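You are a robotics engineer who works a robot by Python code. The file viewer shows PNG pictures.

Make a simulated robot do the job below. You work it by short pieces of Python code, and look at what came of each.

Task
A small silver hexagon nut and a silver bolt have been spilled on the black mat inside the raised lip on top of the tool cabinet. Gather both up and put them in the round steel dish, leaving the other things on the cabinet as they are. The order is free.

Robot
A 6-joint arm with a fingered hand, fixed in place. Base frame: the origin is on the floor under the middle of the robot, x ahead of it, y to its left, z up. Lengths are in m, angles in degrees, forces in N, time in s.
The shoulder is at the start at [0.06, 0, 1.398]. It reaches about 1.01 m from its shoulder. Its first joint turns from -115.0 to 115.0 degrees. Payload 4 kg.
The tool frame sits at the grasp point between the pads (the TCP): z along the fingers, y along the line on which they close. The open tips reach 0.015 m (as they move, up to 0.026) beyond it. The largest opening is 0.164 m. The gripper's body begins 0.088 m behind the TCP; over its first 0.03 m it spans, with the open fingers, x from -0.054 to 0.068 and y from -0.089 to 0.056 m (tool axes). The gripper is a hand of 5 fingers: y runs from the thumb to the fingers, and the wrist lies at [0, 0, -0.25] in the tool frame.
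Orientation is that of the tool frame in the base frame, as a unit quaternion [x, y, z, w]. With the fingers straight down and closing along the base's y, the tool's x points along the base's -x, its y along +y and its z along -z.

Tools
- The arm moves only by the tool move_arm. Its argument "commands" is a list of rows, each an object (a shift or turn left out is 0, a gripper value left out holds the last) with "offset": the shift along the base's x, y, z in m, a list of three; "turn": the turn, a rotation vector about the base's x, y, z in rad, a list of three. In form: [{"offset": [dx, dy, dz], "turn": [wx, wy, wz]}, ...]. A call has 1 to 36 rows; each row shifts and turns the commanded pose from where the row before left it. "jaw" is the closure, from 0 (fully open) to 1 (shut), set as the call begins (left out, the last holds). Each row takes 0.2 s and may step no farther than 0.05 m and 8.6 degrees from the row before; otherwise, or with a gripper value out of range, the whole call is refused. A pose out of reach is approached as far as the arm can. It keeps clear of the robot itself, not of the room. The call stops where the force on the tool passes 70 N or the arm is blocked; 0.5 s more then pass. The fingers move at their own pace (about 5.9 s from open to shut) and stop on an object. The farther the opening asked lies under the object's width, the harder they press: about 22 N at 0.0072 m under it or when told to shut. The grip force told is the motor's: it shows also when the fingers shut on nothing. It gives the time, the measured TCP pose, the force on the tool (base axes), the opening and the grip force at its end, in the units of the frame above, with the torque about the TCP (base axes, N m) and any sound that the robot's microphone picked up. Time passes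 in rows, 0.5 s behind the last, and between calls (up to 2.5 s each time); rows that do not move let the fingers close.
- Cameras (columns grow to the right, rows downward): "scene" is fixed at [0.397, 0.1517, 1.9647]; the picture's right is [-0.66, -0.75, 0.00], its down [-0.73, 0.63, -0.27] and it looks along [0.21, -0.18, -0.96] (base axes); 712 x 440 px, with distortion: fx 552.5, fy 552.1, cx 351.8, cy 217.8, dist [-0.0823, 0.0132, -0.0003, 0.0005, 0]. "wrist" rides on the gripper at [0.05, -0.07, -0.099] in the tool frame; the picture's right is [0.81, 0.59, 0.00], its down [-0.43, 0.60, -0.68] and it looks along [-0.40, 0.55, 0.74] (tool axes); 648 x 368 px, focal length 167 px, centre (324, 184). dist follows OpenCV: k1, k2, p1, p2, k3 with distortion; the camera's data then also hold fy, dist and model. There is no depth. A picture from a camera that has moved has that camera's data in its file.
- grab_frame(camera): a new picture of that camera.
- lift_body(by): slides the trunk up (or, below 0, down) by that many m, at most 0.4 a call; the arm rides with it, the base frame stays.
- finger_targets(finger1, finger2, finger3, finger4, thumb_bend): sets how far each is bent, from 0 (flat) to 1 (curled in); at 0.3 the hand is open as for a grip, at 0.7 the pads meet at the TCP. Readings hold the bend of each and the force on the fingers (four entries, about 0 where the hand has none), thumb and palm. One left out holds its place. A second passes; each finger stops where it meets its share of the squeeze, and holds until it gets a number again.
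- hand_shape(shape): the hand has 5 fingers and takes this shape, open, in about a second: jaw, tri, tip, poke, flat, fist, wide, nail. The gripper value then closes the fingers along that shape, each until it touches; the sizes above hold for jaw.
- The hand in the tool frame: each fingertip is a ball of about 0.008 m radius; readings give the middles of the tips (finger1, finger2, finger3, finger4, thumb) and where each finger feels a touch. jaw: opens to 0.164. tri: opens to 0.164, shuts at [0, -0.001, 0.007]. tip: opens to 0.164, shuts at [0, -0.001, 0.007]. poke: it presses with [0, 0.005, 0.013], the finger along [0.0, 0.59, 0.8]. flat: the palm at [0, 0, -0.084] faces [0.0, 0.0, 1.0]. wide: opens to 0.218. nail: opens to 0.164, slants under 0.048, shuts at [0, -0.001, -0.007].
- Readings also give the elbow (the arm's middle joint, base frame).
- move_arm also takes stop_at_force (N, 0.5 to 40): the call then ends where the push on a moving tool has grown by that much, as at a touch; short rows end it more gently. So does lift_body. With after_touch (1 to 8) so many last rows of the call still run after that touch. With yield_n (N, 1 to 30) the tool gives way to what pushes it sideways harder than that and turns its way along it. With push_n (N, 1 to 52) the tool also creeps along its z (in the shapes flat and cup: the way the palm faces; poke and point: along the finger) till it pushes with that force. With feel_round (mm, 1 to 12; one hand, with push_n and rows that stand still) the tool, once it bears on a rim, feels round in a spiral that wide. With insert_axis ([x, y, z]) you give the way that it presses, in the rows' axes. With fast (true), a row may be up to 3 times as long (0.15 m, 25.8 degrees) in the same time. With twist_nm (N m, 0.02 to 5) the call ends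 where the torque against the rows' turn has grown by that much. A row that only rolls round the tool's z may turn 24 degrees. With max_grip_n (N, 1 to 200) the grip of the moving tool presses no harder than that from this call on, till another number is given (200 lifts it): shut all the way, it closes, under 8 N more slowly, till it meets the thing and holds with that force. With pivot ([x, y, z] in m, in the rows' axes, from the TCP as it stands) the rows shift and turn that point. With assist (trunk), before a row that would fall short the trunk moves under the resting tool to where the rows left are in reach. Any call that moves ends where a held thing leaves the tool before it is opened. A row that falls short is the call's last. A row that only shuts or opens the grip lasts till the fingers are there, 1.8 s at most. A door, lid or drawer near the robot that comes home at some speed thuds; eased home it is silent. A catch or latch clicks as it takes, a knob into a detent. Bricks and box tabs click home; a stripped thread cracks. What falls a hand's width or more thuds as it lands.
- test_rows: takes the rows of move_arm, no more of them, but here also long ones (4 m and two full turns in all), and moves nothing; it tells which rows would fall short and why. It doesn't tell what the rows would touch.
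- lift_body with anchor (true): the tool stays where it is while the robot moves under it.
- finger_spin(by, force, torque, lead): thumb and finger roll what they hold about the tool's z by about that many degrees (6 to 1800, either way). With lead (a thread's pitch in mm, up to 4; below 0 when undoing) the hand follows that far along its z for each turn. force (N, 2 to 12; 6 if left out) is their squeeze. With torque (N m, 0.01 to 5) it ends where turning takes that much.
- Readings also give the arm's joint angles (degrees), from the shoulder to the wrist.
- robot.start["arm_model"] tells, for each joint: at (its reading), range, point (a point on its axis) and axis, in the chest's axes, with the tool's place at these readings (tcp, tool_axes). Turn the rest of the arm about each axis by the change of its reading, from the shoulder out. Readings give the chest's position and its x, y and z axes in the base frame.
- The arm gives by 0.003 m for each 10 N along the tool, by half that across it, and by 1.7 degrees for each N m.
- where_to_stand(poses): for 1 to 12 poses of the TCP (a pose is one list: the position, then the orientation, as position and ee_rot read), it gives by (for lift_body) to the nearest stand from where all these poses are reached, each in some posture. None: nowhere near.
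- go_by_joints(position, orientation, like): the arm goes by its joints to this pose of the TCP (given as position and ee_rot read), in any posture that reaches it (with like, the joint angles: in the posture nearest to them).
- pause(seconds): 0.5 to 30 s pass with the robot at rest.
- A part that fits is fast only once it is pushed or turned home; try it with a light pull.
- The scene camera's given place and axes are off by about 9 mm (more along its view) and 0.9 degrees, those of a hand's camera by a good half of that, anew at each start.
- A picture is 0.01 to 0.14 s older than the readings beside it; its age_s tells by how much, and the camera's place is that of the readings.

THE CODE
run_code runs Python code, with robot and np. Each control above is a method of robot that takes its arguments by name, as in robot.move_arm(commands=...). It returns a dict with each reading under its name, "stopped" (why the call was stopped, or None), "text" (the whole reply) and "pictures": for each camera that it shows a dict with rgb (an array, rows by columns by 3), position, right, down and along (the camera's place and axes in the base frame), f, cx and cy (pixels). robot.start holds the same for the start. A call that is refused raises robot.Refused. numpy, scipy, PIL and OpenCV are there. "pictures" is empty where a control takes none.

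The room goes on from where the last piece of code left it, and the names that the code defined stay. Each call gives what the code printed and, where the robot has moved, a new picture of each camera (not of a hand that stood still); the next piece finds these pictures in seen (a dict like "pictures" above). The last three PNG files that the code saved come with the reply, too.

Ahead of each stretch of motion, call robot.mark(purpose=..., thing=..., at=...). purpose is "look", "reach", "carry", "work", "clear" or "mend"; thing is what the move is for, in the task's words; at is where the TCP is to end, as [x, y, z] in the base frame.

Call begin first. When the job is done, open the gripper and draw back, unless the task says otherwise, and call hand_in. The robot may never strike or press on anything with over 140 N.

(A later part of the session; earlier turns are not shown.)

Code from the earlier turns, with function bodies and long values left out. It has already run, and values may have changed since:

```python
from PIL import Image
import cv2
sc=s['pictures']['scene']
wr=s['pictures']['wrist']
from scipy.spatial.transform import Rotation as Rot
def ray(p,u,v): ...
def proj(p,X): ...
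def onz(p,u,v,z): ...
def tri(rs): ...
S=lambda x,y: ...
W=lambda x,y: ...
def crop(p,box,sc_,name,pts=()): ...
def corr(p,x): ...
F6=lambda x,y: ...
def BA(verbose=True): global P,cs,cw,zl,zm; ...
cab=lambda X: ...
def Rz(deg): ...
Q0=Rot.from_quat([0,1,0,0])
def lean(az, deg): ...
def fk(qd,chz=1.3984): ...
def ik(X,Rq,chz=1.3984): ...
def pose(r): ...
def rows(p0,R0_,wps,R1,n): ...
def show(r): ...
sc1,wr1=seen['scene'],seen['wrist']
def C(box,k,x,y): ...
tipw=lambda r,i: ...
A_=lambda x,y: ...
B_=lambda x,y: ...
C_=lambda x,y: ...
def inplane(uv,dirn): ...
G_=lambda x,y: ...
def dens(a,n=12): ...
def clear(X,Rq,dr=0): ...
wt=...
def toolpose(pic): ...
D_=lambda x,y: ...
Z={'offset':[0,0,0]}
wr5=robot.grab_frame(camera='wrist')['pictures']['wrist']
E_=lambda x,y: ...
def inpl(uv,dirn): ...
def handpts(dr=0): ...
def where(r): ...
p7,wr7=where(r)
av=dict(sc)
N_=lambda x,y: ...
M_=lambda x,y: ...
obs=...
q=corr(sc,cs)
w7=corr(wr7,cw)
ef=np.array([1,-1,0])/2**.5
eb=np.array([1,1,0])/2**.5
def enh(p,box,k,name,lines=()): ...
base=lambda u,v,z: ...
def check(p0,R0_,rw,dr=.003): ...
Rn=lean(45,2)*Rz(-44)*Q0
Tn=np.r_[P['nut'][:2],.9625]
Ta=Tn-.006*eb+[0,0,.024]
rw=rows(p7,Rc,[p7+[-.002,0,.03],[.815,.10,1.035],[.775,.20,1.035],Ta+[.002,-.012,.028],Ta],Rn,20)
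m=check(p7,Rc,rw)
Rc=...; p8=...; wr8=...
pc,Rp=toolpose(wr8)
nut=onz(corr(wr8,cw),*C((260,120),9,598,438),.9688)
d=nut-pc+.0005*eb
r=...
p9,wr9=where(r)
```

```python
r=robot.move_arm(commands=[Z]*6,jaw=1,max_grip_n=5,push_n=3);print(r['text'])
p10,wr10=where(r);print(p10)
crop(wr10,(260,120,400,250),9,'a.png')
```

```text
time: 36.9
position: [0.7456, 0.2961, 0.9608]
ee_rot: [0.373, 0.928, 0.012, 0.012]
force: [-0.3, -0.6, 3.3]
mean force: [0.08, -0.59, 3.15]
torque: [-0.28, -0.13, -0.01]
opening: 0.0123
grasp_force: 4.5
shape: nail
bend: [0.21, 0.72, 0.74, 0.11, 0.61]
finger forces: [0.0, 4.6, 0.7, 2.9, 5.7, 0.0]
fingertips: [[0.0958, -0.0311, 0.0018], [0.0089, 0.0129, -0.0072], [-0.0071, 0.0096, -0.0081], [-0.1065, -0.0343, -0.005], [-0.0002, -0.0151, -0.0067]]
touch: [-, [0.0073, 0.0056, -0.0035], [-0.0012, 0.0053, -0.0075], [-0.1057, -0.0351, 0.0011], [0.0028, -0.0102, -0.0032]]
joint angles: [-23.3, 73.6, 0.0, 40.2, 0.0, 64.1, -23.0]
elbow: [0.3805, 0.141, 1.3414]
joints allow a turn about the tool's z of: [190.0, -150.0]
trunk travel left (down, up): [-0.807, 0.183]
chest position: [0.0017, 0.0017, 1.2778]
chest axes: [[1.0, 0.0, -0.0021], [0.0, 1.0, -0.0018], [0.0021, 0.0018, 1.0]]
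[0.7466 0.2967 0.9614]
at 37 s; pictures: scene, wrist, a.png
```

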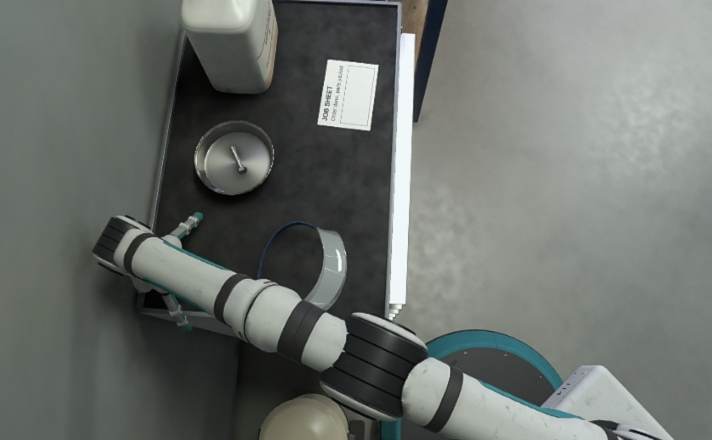

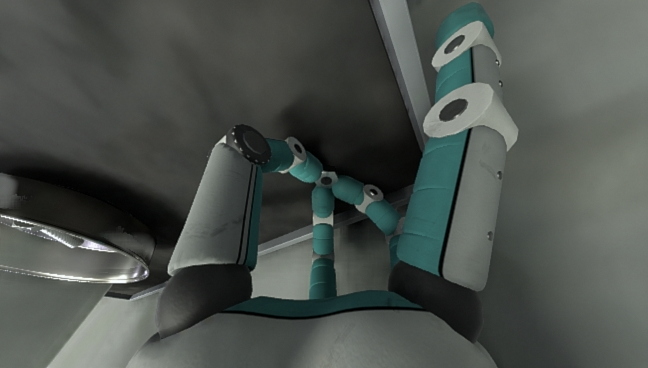

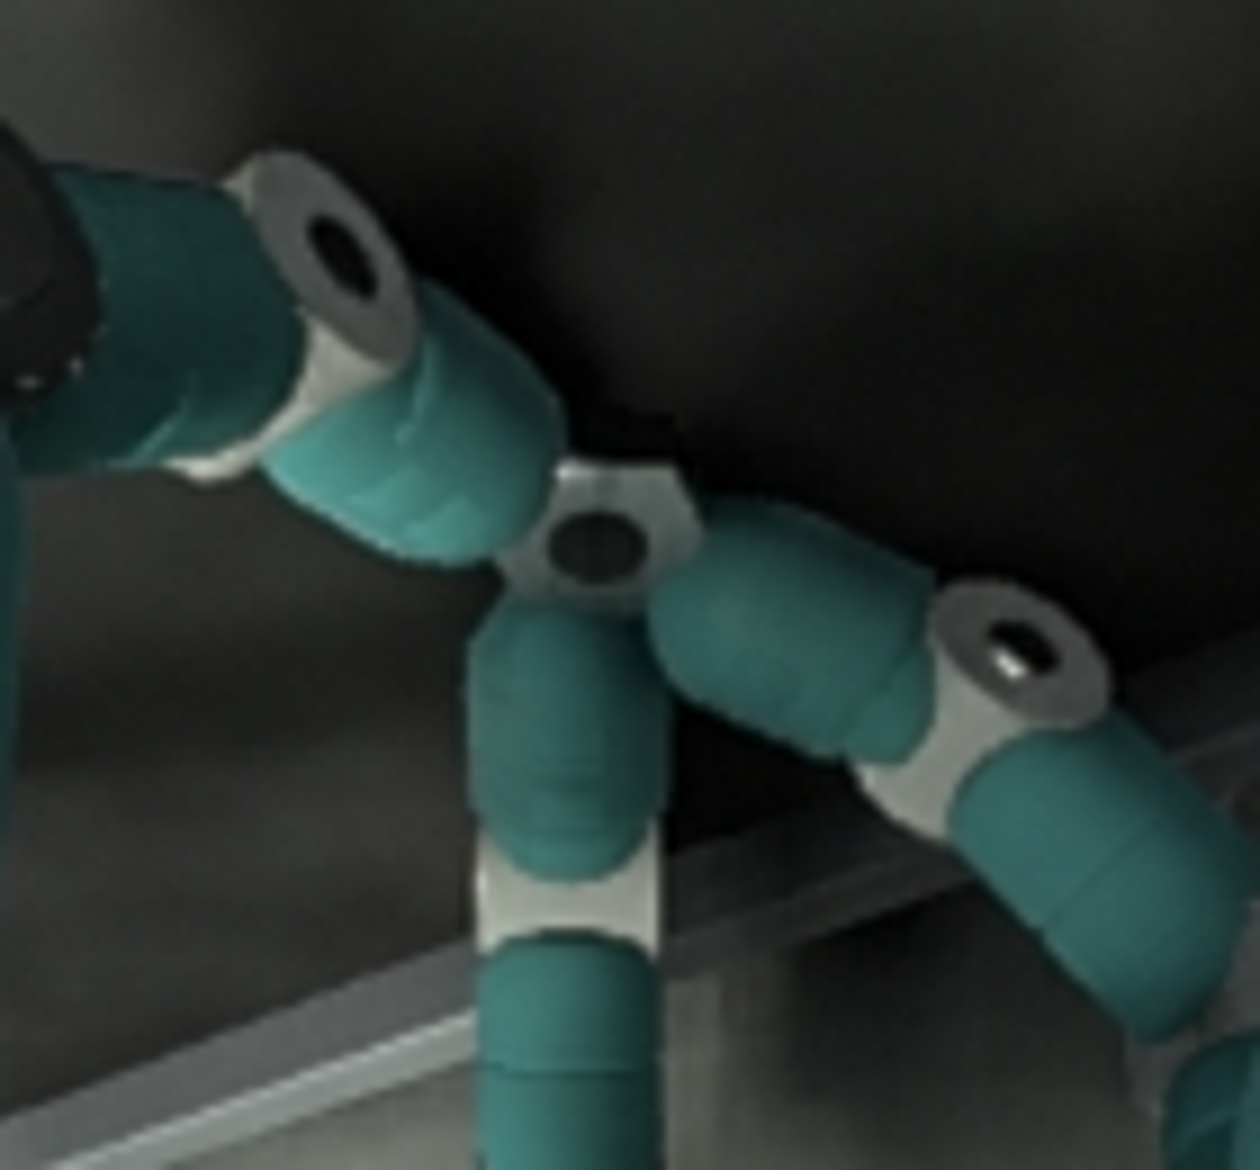

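```python
robot.mark(purpose='carry',thing='silver hexagon nut',at=[.744,.296,.986])
r=robot.move_arm(commands=[{'offset':[0,0,z]} for z in(.004,.006,.008,.008)]);print(r['text'])
p11,wr11=where(r);print(p11)
crop(wr11,(260,120,400,250),9,'a.png')
```

```text
time: 38.2
position: [0.7455, 0.2968, 0.9863]
ee_rot: [0.378, 0.926, 0.016, 0.006]
force: [0.5, 0.1, 0.2]
torque: [0.03, 0.04, 0.04]
opening: 0.0125
grasp_force: 4.7
shape: nail
bend: [0.23, 0.72, 0.74, 0.16, 0.61]
finger forces: [0.1, 4.4, 0.7, 0.0, 4.9, 0.0]
fingertips: [[0.0944, -0.0309, 0.0036], [0.0089, 0.0129, -0.0072], [-0.0066, 0.0095, -0.0094], [-0.1014, -0.0333, -0.0016], [-0.0002, -0.0151, -0.0067]]
touch: [-, [0.0082, 0.0057, -0.0038], [-0.003, 0.0056, -0.0068], -, [0.0035, -0.0086, -0.0043]]
joint angles: [-23.1, 71.4, 0.0, 40.8, 0.9, 65.8, -23.0]
elbow: [0.3827, 0.1333, 1.3532]
joints allow a turn about the tool's z of: [190.0, -150.0]
trunk travel left (down, up): [-0.807, 0.183]
chest position: [0.0019, 0.0019, 1.2778]
chest axes: [[1.0, 0.0, -0.0023], [0.0, 1.0, -0.002], [0.0023, 0.002, 1.0]]
[0.7464 0.2975 0.9869]
at 38 s; pictures: scene, wrist, a.png
```

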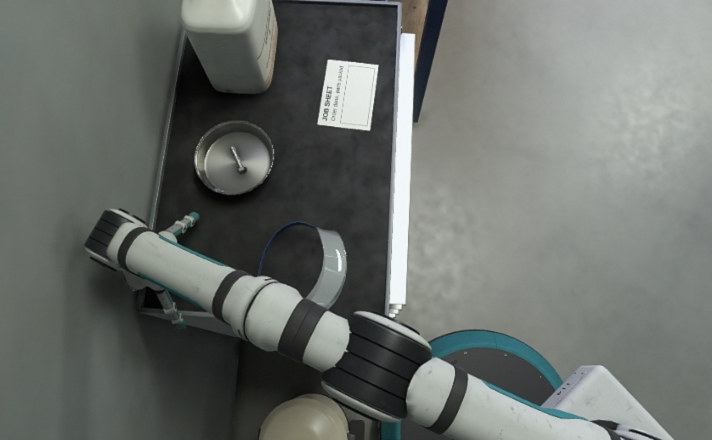

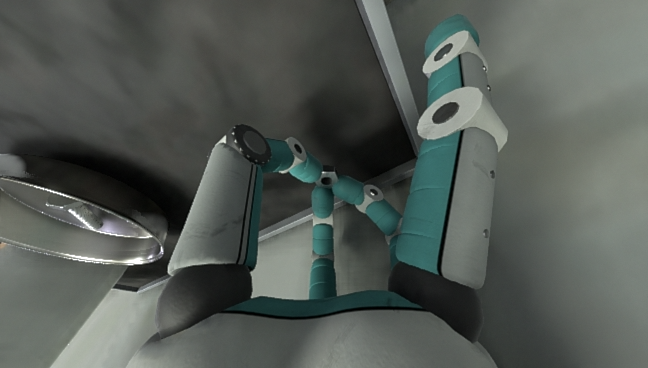

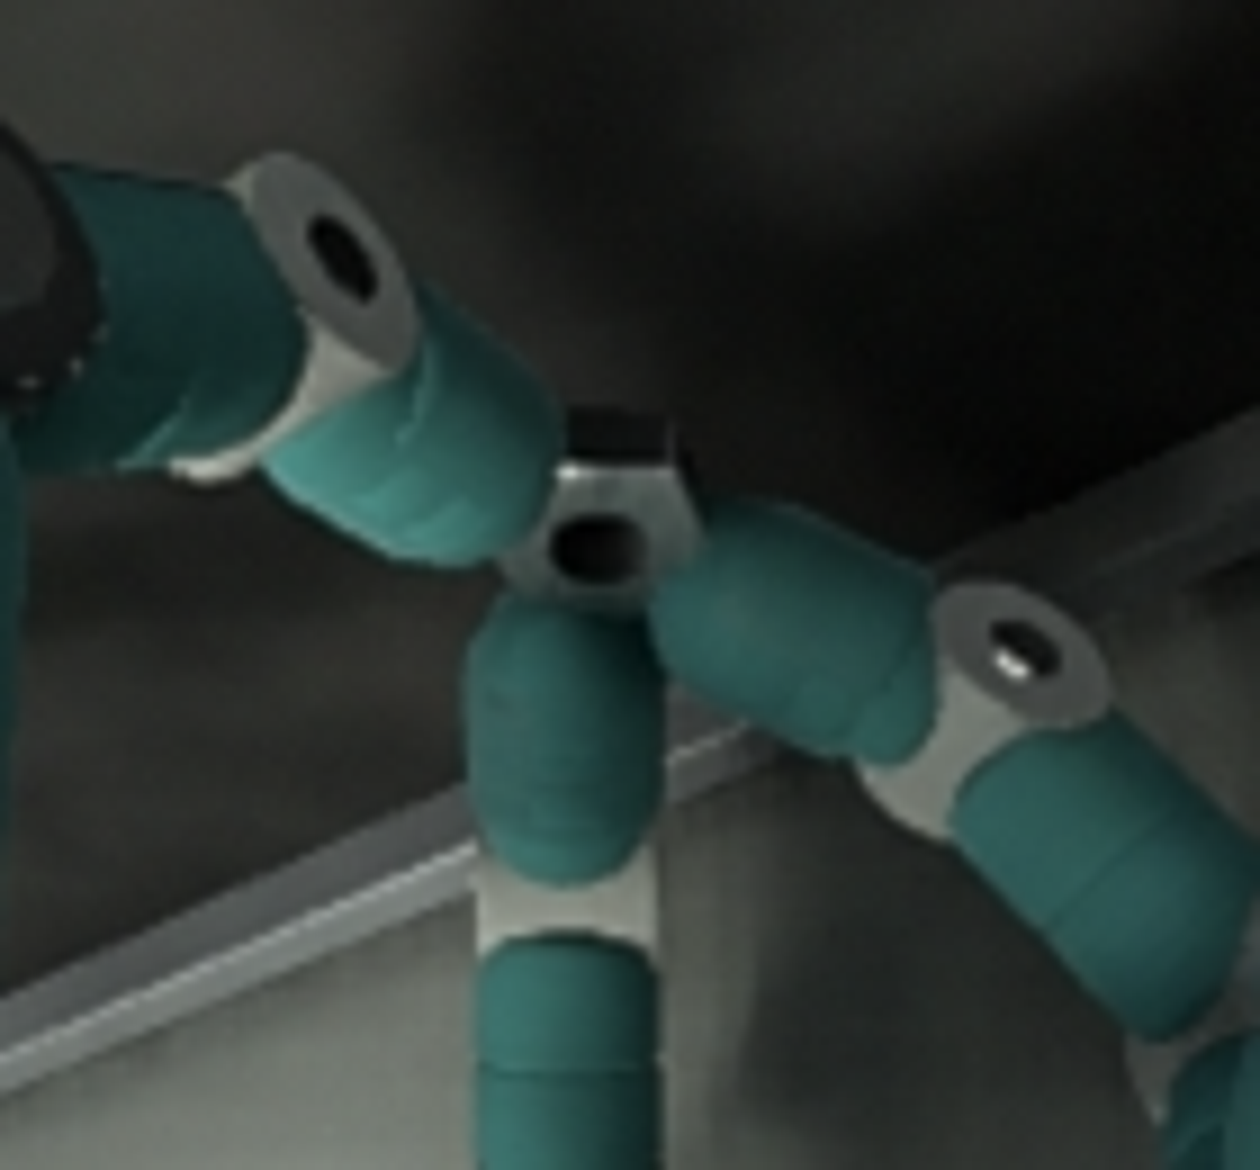

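```python
b0=onz(q,*C((80,100),5,760,237),.967);b1=onz(q,*C((80,100),5,812,352),.97);print(b0,b1)
bd=(b1-b0)[:2];bd/=np.linalg.norm(bd);bn=np.array([-bd[1],bd[0]])
res=[]
for yaw in(-44,-30):
    Rq=lean(5,7)*Rz(yaw)*Q0
    for x in np.arange(.820,.844,.003):
        for y in np.arange(.052,.094,.003):
            X=np.array([x,y,.986]);n_=X+Rq.apply([.004,-.002,0])
            if abs((n_-b0)[:2]@bn)>.0135:res.append((clear(X,Rq,.001)['dish'][1],yaw,x,y))
res.sort(reverse=True);print(res[:4])
c_,yaw,x,y=res[0];Td=np.array([x,y,.986]);Rd=lean(5,7)*Rz(yaw)*Q0
rw=rows(p11,Rc,[p11+[-.003,-.012,.028],[.772,.21,1.034],Td+[-.012,.03,.047],Td+[0,0,.026]],Rd,20)
m=check(p11,Rc,rw,-.003);print(m,robot.test_rows(commands=rw)['text'])
if c_>3 and min(m.values())>4:
    robot.mark(purpose='carry',thing='silver hexagon nut',at=Td.tolist())
    r=robot.move_arm(commands=rw);Rc=Rd;show(r)
    p_,pic=where(r);print(p_)
    if r['stopped'] is None and np.linalg.norm(p_[:2]-Td[:2])<.005:
        r=robot.move_arm(commands=rows(p_,Rc,[Td],Rc,6),stop_at_force=2.5);show(r)
    p12,wr12=where(r);print(p12)
    crop(wr12,(190,60,470,260),5,'a.png')
```

```text
[0.8679 0.0631 0.967 ] [0.8152 0.0777 0.97  ]
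[(3.1, -30, np.float64(0.841), np.float64(0.08800000000000002)), (3.1, -44, np.float64(0.841), np.float64(0.08500000000000002)), (2.8, -44, np.float64(0.844), np.float64(0.08500000000000002)), (2.5, -44, np.float64(0.844), np.float64(0.08800000000000002))]
{'strap': 51.4, 'gog': 113.4, 'dish': 10.8, 'wall': 13.0, 'can': 27.9} every row is in reach
fingertips at the last pose, as now bent (base frame): [[0.744, 0.108, 0.996], [0.837, 0.103, 1.017], [0.849, 0.092, 1.021], [0.91, 0.008, 1.019], [0.831, 0.074, 1.016]]
stopped None
position [0.8388, 0.0865, 1.0113]
ee_rot [0.258, 0.964, 0.022, 0.057]
force [0.7, 1.2, 0.1]
torque [0.01, -0.02, -0.01]
opening 0.0131
grasp_force 4.8
finger forces [0.1, 4.6, 0.6, 0.0, 4.7, 0.1]
fingertips [[0.0944, -0.0309, 0.0036], [0.0089, 0.0129, -0.0072], [-0.0066, 0.0095, -0.0094], [-0.0976, -0.0332, 0.0024], [-0.0002, -0.0151, -0.0067]]
joint angles [-6.3, 74.4, 0.0, 31.7, 0.0, 66.8, -53.7]
[0.8391 0.087  1.0118]
stopped stopped in row 6: the force on the tool changed by as much as was asked; the commanded pose now lies on the row's line, as far along as the tool got
position [0.8422, 0.0873, 0.9859]
ee_rot [0.258, 0.964, 0.022, 0.057]
force [0.2, 0.8, 1.4]
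torque [-0.01, 0.05, 0.02]
opening 0.0128
grasp_force 4.7
finger forces [0.1, 5.1, 0.6, 0.1, 6.6, 0.0]
fingertips [[0.0944, -0.0309, 0.0036], [0.0089, 0.0129, -0.0072], [-0.0081, 0.0098, -0.008], [-0.0976, -0.0332, 0.0024], [-0.0002, -0.0138, -0.0086]]
joint angles [-6.3, 79.0, 0.0, 26.5, 0.0, 67.4, -53.6]
[0.8424 0.0876 0.9869]
at 44 s; pictures: scene, wrist, a.png
```

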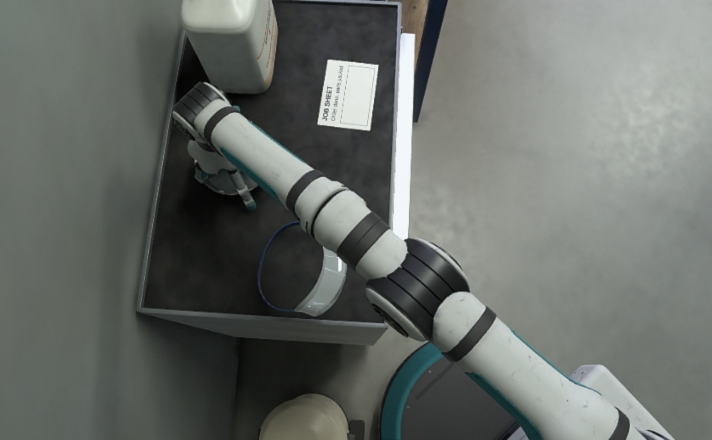

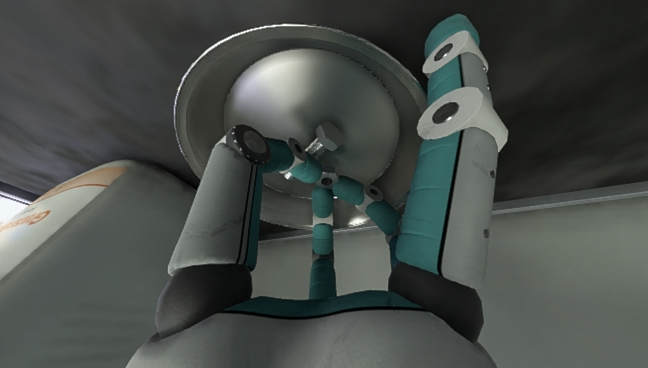

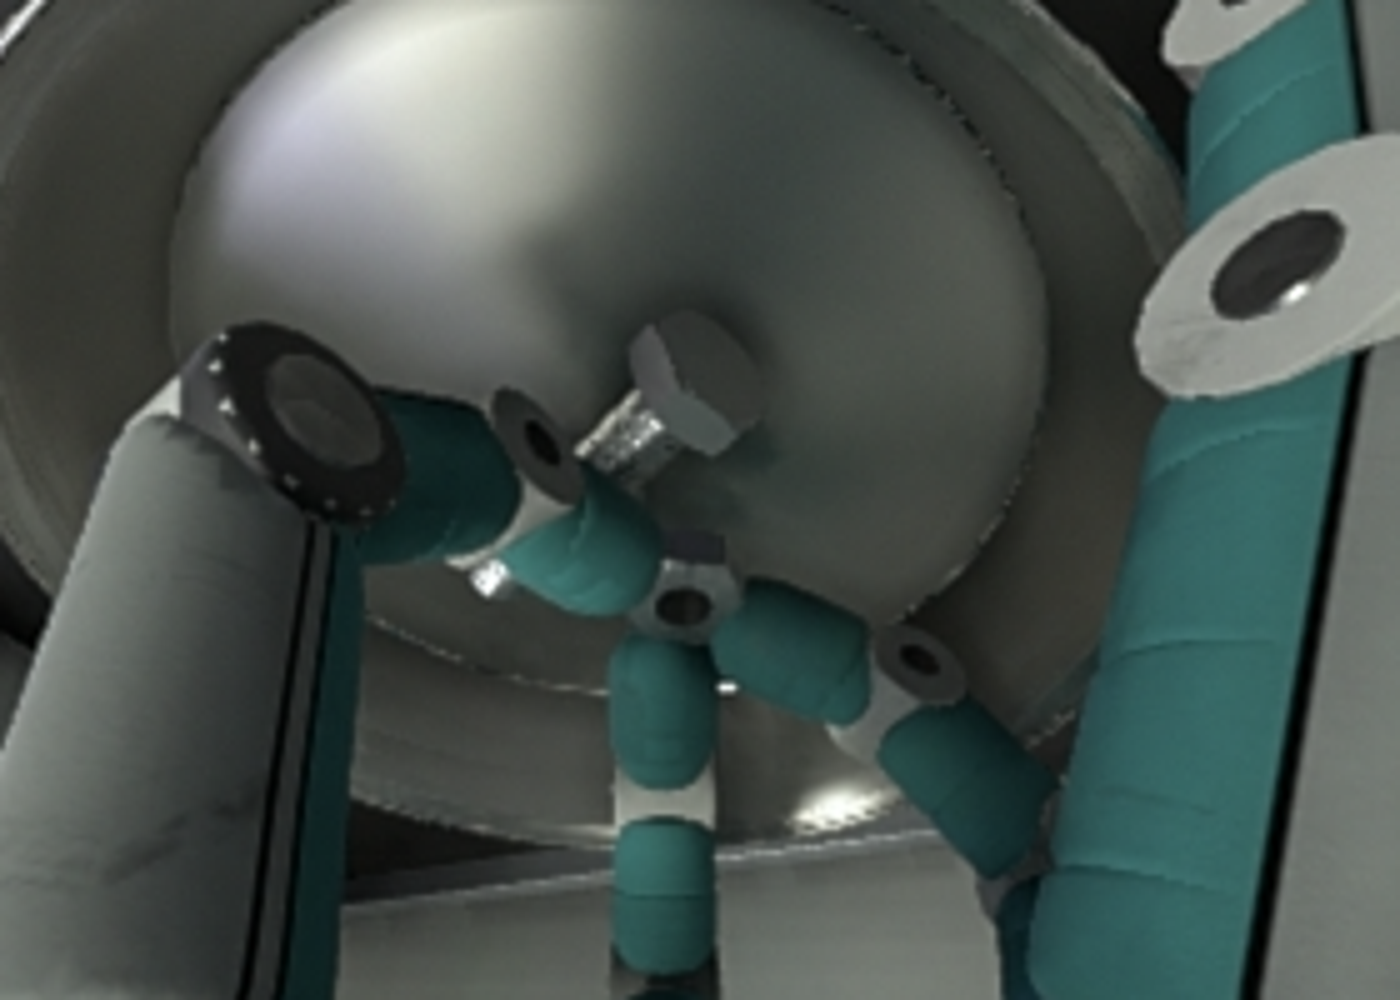

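```python
print(r.get('touch'))
robot.mark(purpose='clear',thing='silver hexagon nut',at=(p12+[0,0,.003]).tolist())
r=robot.move_arm(commands=[{'offset':[0,0,.002]},{'offset':[0,0,.001]},Z],jaw=.85);print(r['text'])
p13,wr13=where(r);print(p13)
crop(wr13,(190,60,470,260),5,'a.png')
```

```text
[None, [0.0088, 0.007, -0.0044], [-0.0022, 0.0054, -0.0069], None, [0.0027, -0.0112, -0.0031]]
time: 45.6
position: [0.843, 0.0879, 0.9893]
ee_rot: [0.258, 0.964, 0.022, 0.057]
force: [-0.9, -0.3, 0.2]
torque: [-0.04, 0.02, 0.02]
opening: 0.023
grasp_force: 0.2
shape: nail
bend: [0.2, 0.7, 0.71, 0.16, 0.58]
finger forces: [0.1, 0.1, 0.0, 0.1, 0.1, 0.1]
fingertips: [[0.0976, -0.0319, -0.0002], [0.0122, 0.0166, -0.0065], [-0.0109, 0.0157, -0.0079], [-0.1017, -0.0327, -0.0007], [0.0004, -0.0194, -0.0083]]
joint angles: [-6.3, 78.7, 0.0, 26.7, 0.0, 67.5, -53.6]
elbow: [0.4123, 0.0375, 1.3125]
joints allow a turn about the tool's z of: [220.0, -110.0]
trunk travel left (down, up): [-0.807, 0.183]
chest position: [0.0035, 0.0018, 1.2787]
chest axes: [[1.0, 0.0, -0.0026], [0.0, 1.0, -0.0012], [0.0026, 0.0012, 1.0]]
[0.8431 0.0878 0.9894]
at 46 s; pictures: scene, wrist, a.png
```

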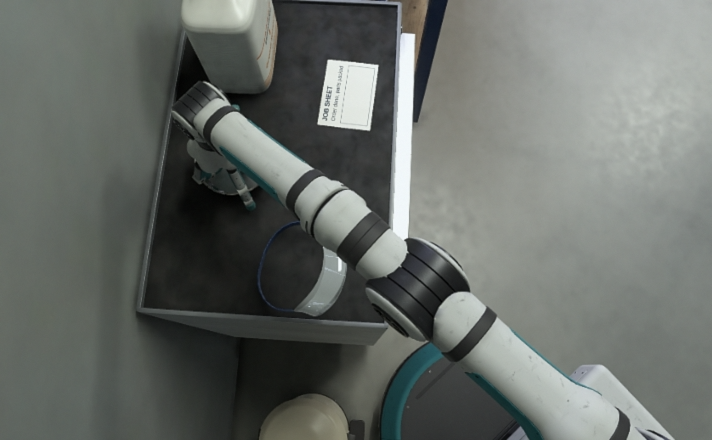

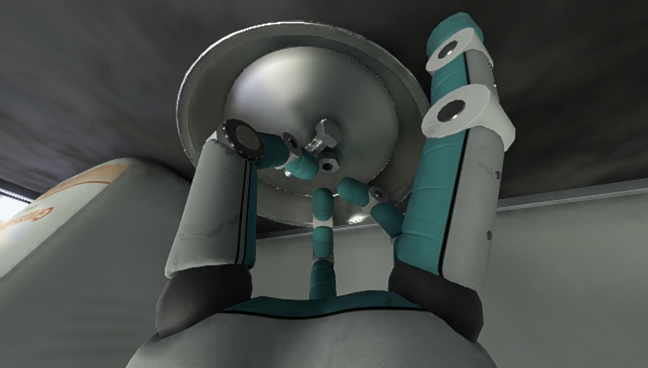

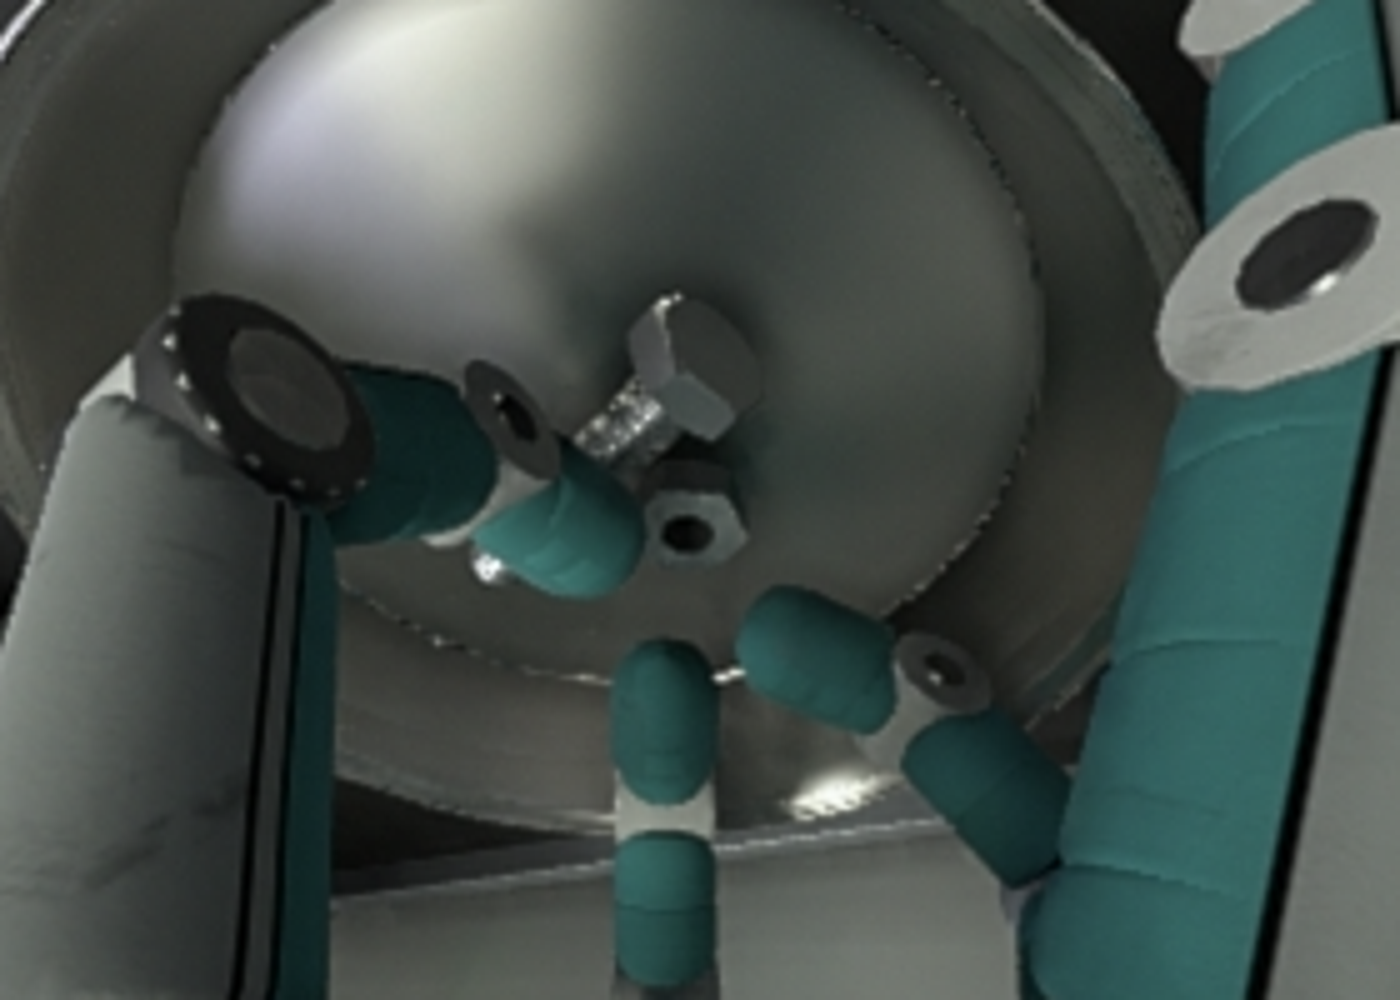

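```python
Te=np.array([.64,0,1.16]);Re=Rz(-30)*Q0
rw=rows(p13,Rc,[p13+[-.004,-.002,.04],[.78,.06,1.11],Te],Re,20)+[Z]*2
print(check(p13,Rc,rw,.008),robot.test_rows(commands=rw)['text'])
robot.mark(purpose='clear',thing='silver hexagon nut',at=Te.tolist())
r=robot.move_arm(commands=rw,jaw=0);print(r['text'])
scE=robot.grab_frame(camera='scene')['pictures']['scene']
crop(scE,(180,105,290,210),8,'a.png')
Image.fromarray(np.hstack([sc['rgb'][:350,120:440],scE['rgb'][:350,120:440]])).resize((1600,875),Image.BICUBIC).save('b.png')
```

```text
{'strap': 52.5, 'gog': 98.3, 'dish': 4.6, 'wall': 77.0, 'can': 26.3} every row is in reach
fingertips at the last pose, as now bent (base frame): [[0.537, 0.021, 1.16], [0.636, 0.021, 1.167], [0.655, 0.007, 1.168], [0.709, -0.079, 1.161], [0.628, -0.017, 1.167]]
time: 50.3
position: [0.6375, -0.0007, 1.1605]
ee_rot: [0.259, 0.966, -0.001, 0.001]
force: [-0.1, 0.2, -0.5]
mean force: [0.19, 0.02, -0.23]
torque: [-0.02, 0.02, 0.0]
opening: 0.1639
grasp_force: 0.0
shape: nail
bend: [0.0, 0.3, 0.3, 0.0, 0.3]
finger forces: [0.0, 0.1, 0.1, 0.0, 0.1, 0.0]
fingertips: [[0.1132, -0.0371, -0.011], [0.0532, 0.0731, 0.0068], [-0.053, 0.0731, 0.0073], [-0.1124, -0.0363, -0.0105], [-0.0003, -0.0903, 0.007]]
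joint angles: [0.1, 28.2, 0.0, 90.2, -0.1, 61.5, -60.1]
elbow: [0.2593, -0.0009, 1.5724]
joints allow a turn about the tool's z of: [230.0, -110.0]
trunk travel left (down, up): [-0.807, 0.183]
chest position: [0.0023, 0.0001, 1.2784]
chest axes: [[1.0, 0.0, -0.0017], [0.0, 1.0, -0.0008], [0.0017, 0.0008, 1.0]]
at 50 s; pictures: scene, wrist, a.png, b.png
```

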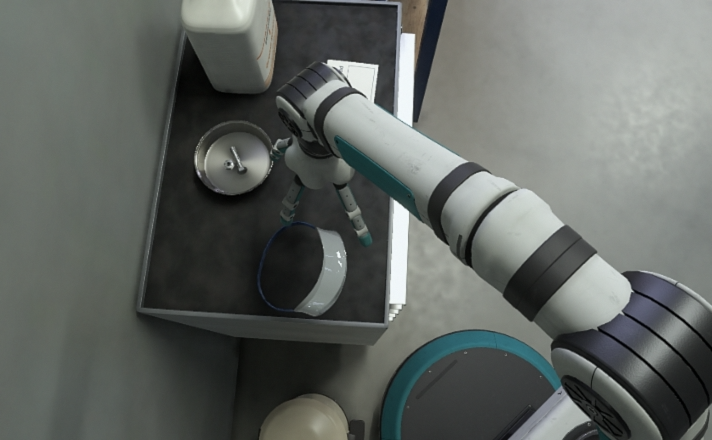

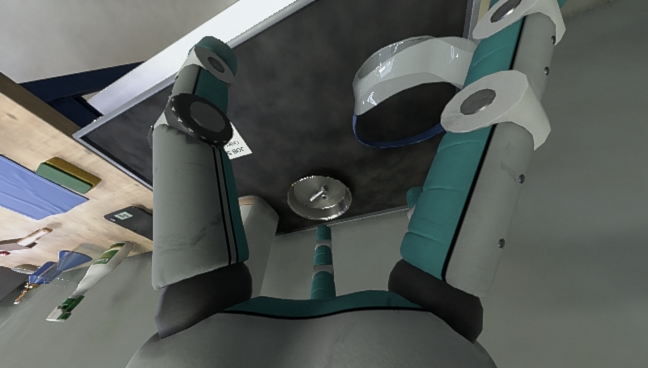

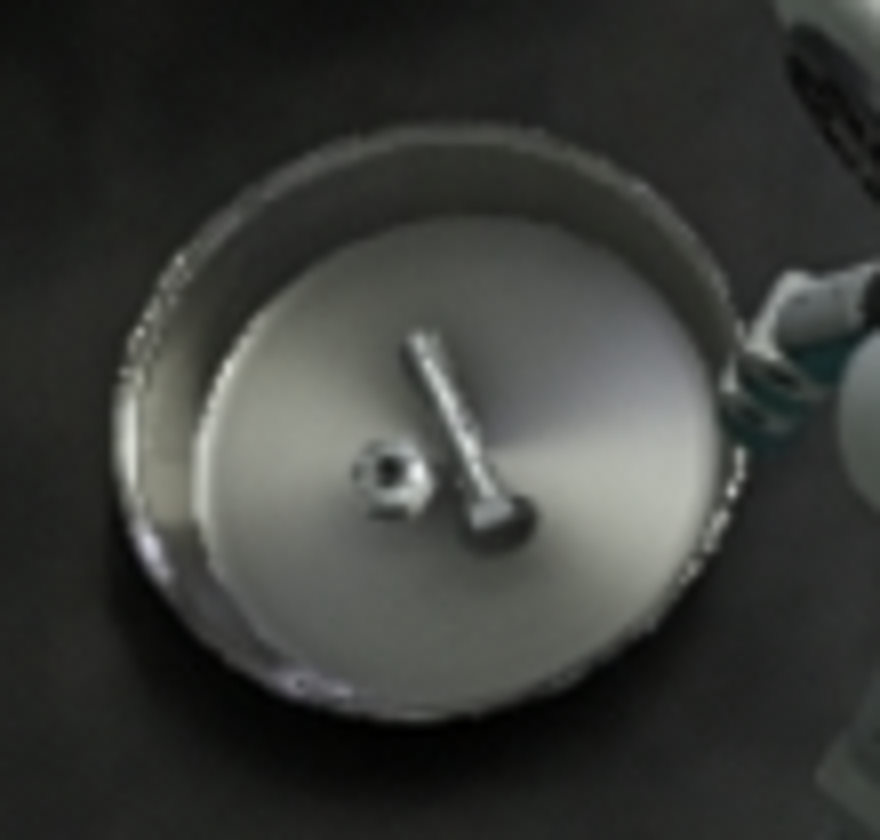

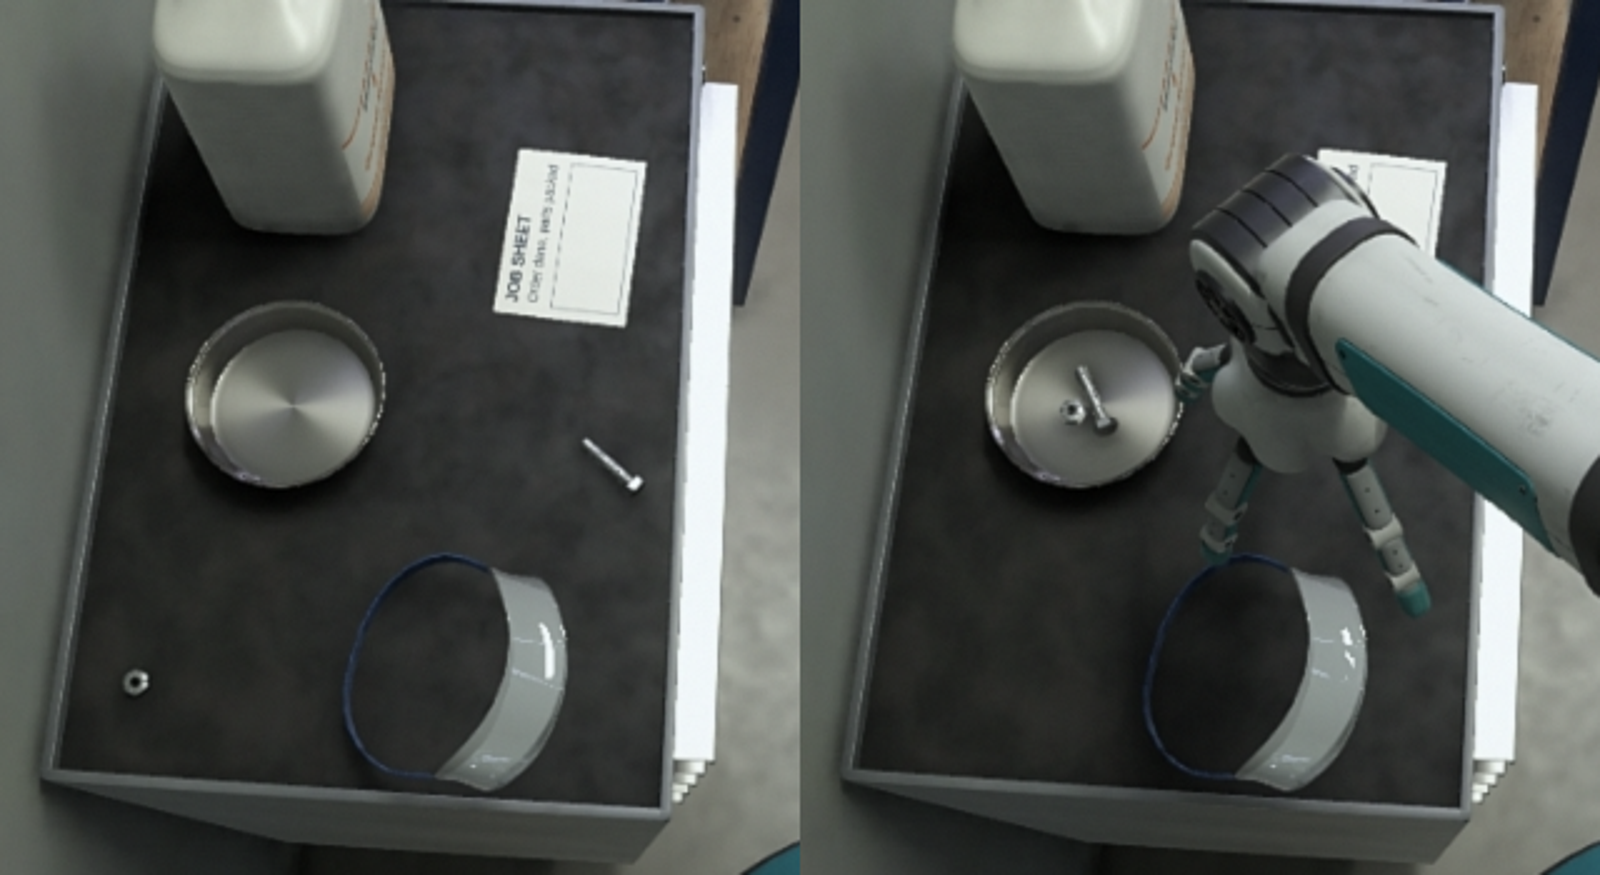

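Request:
hand_in()

```text
Handed in.
```

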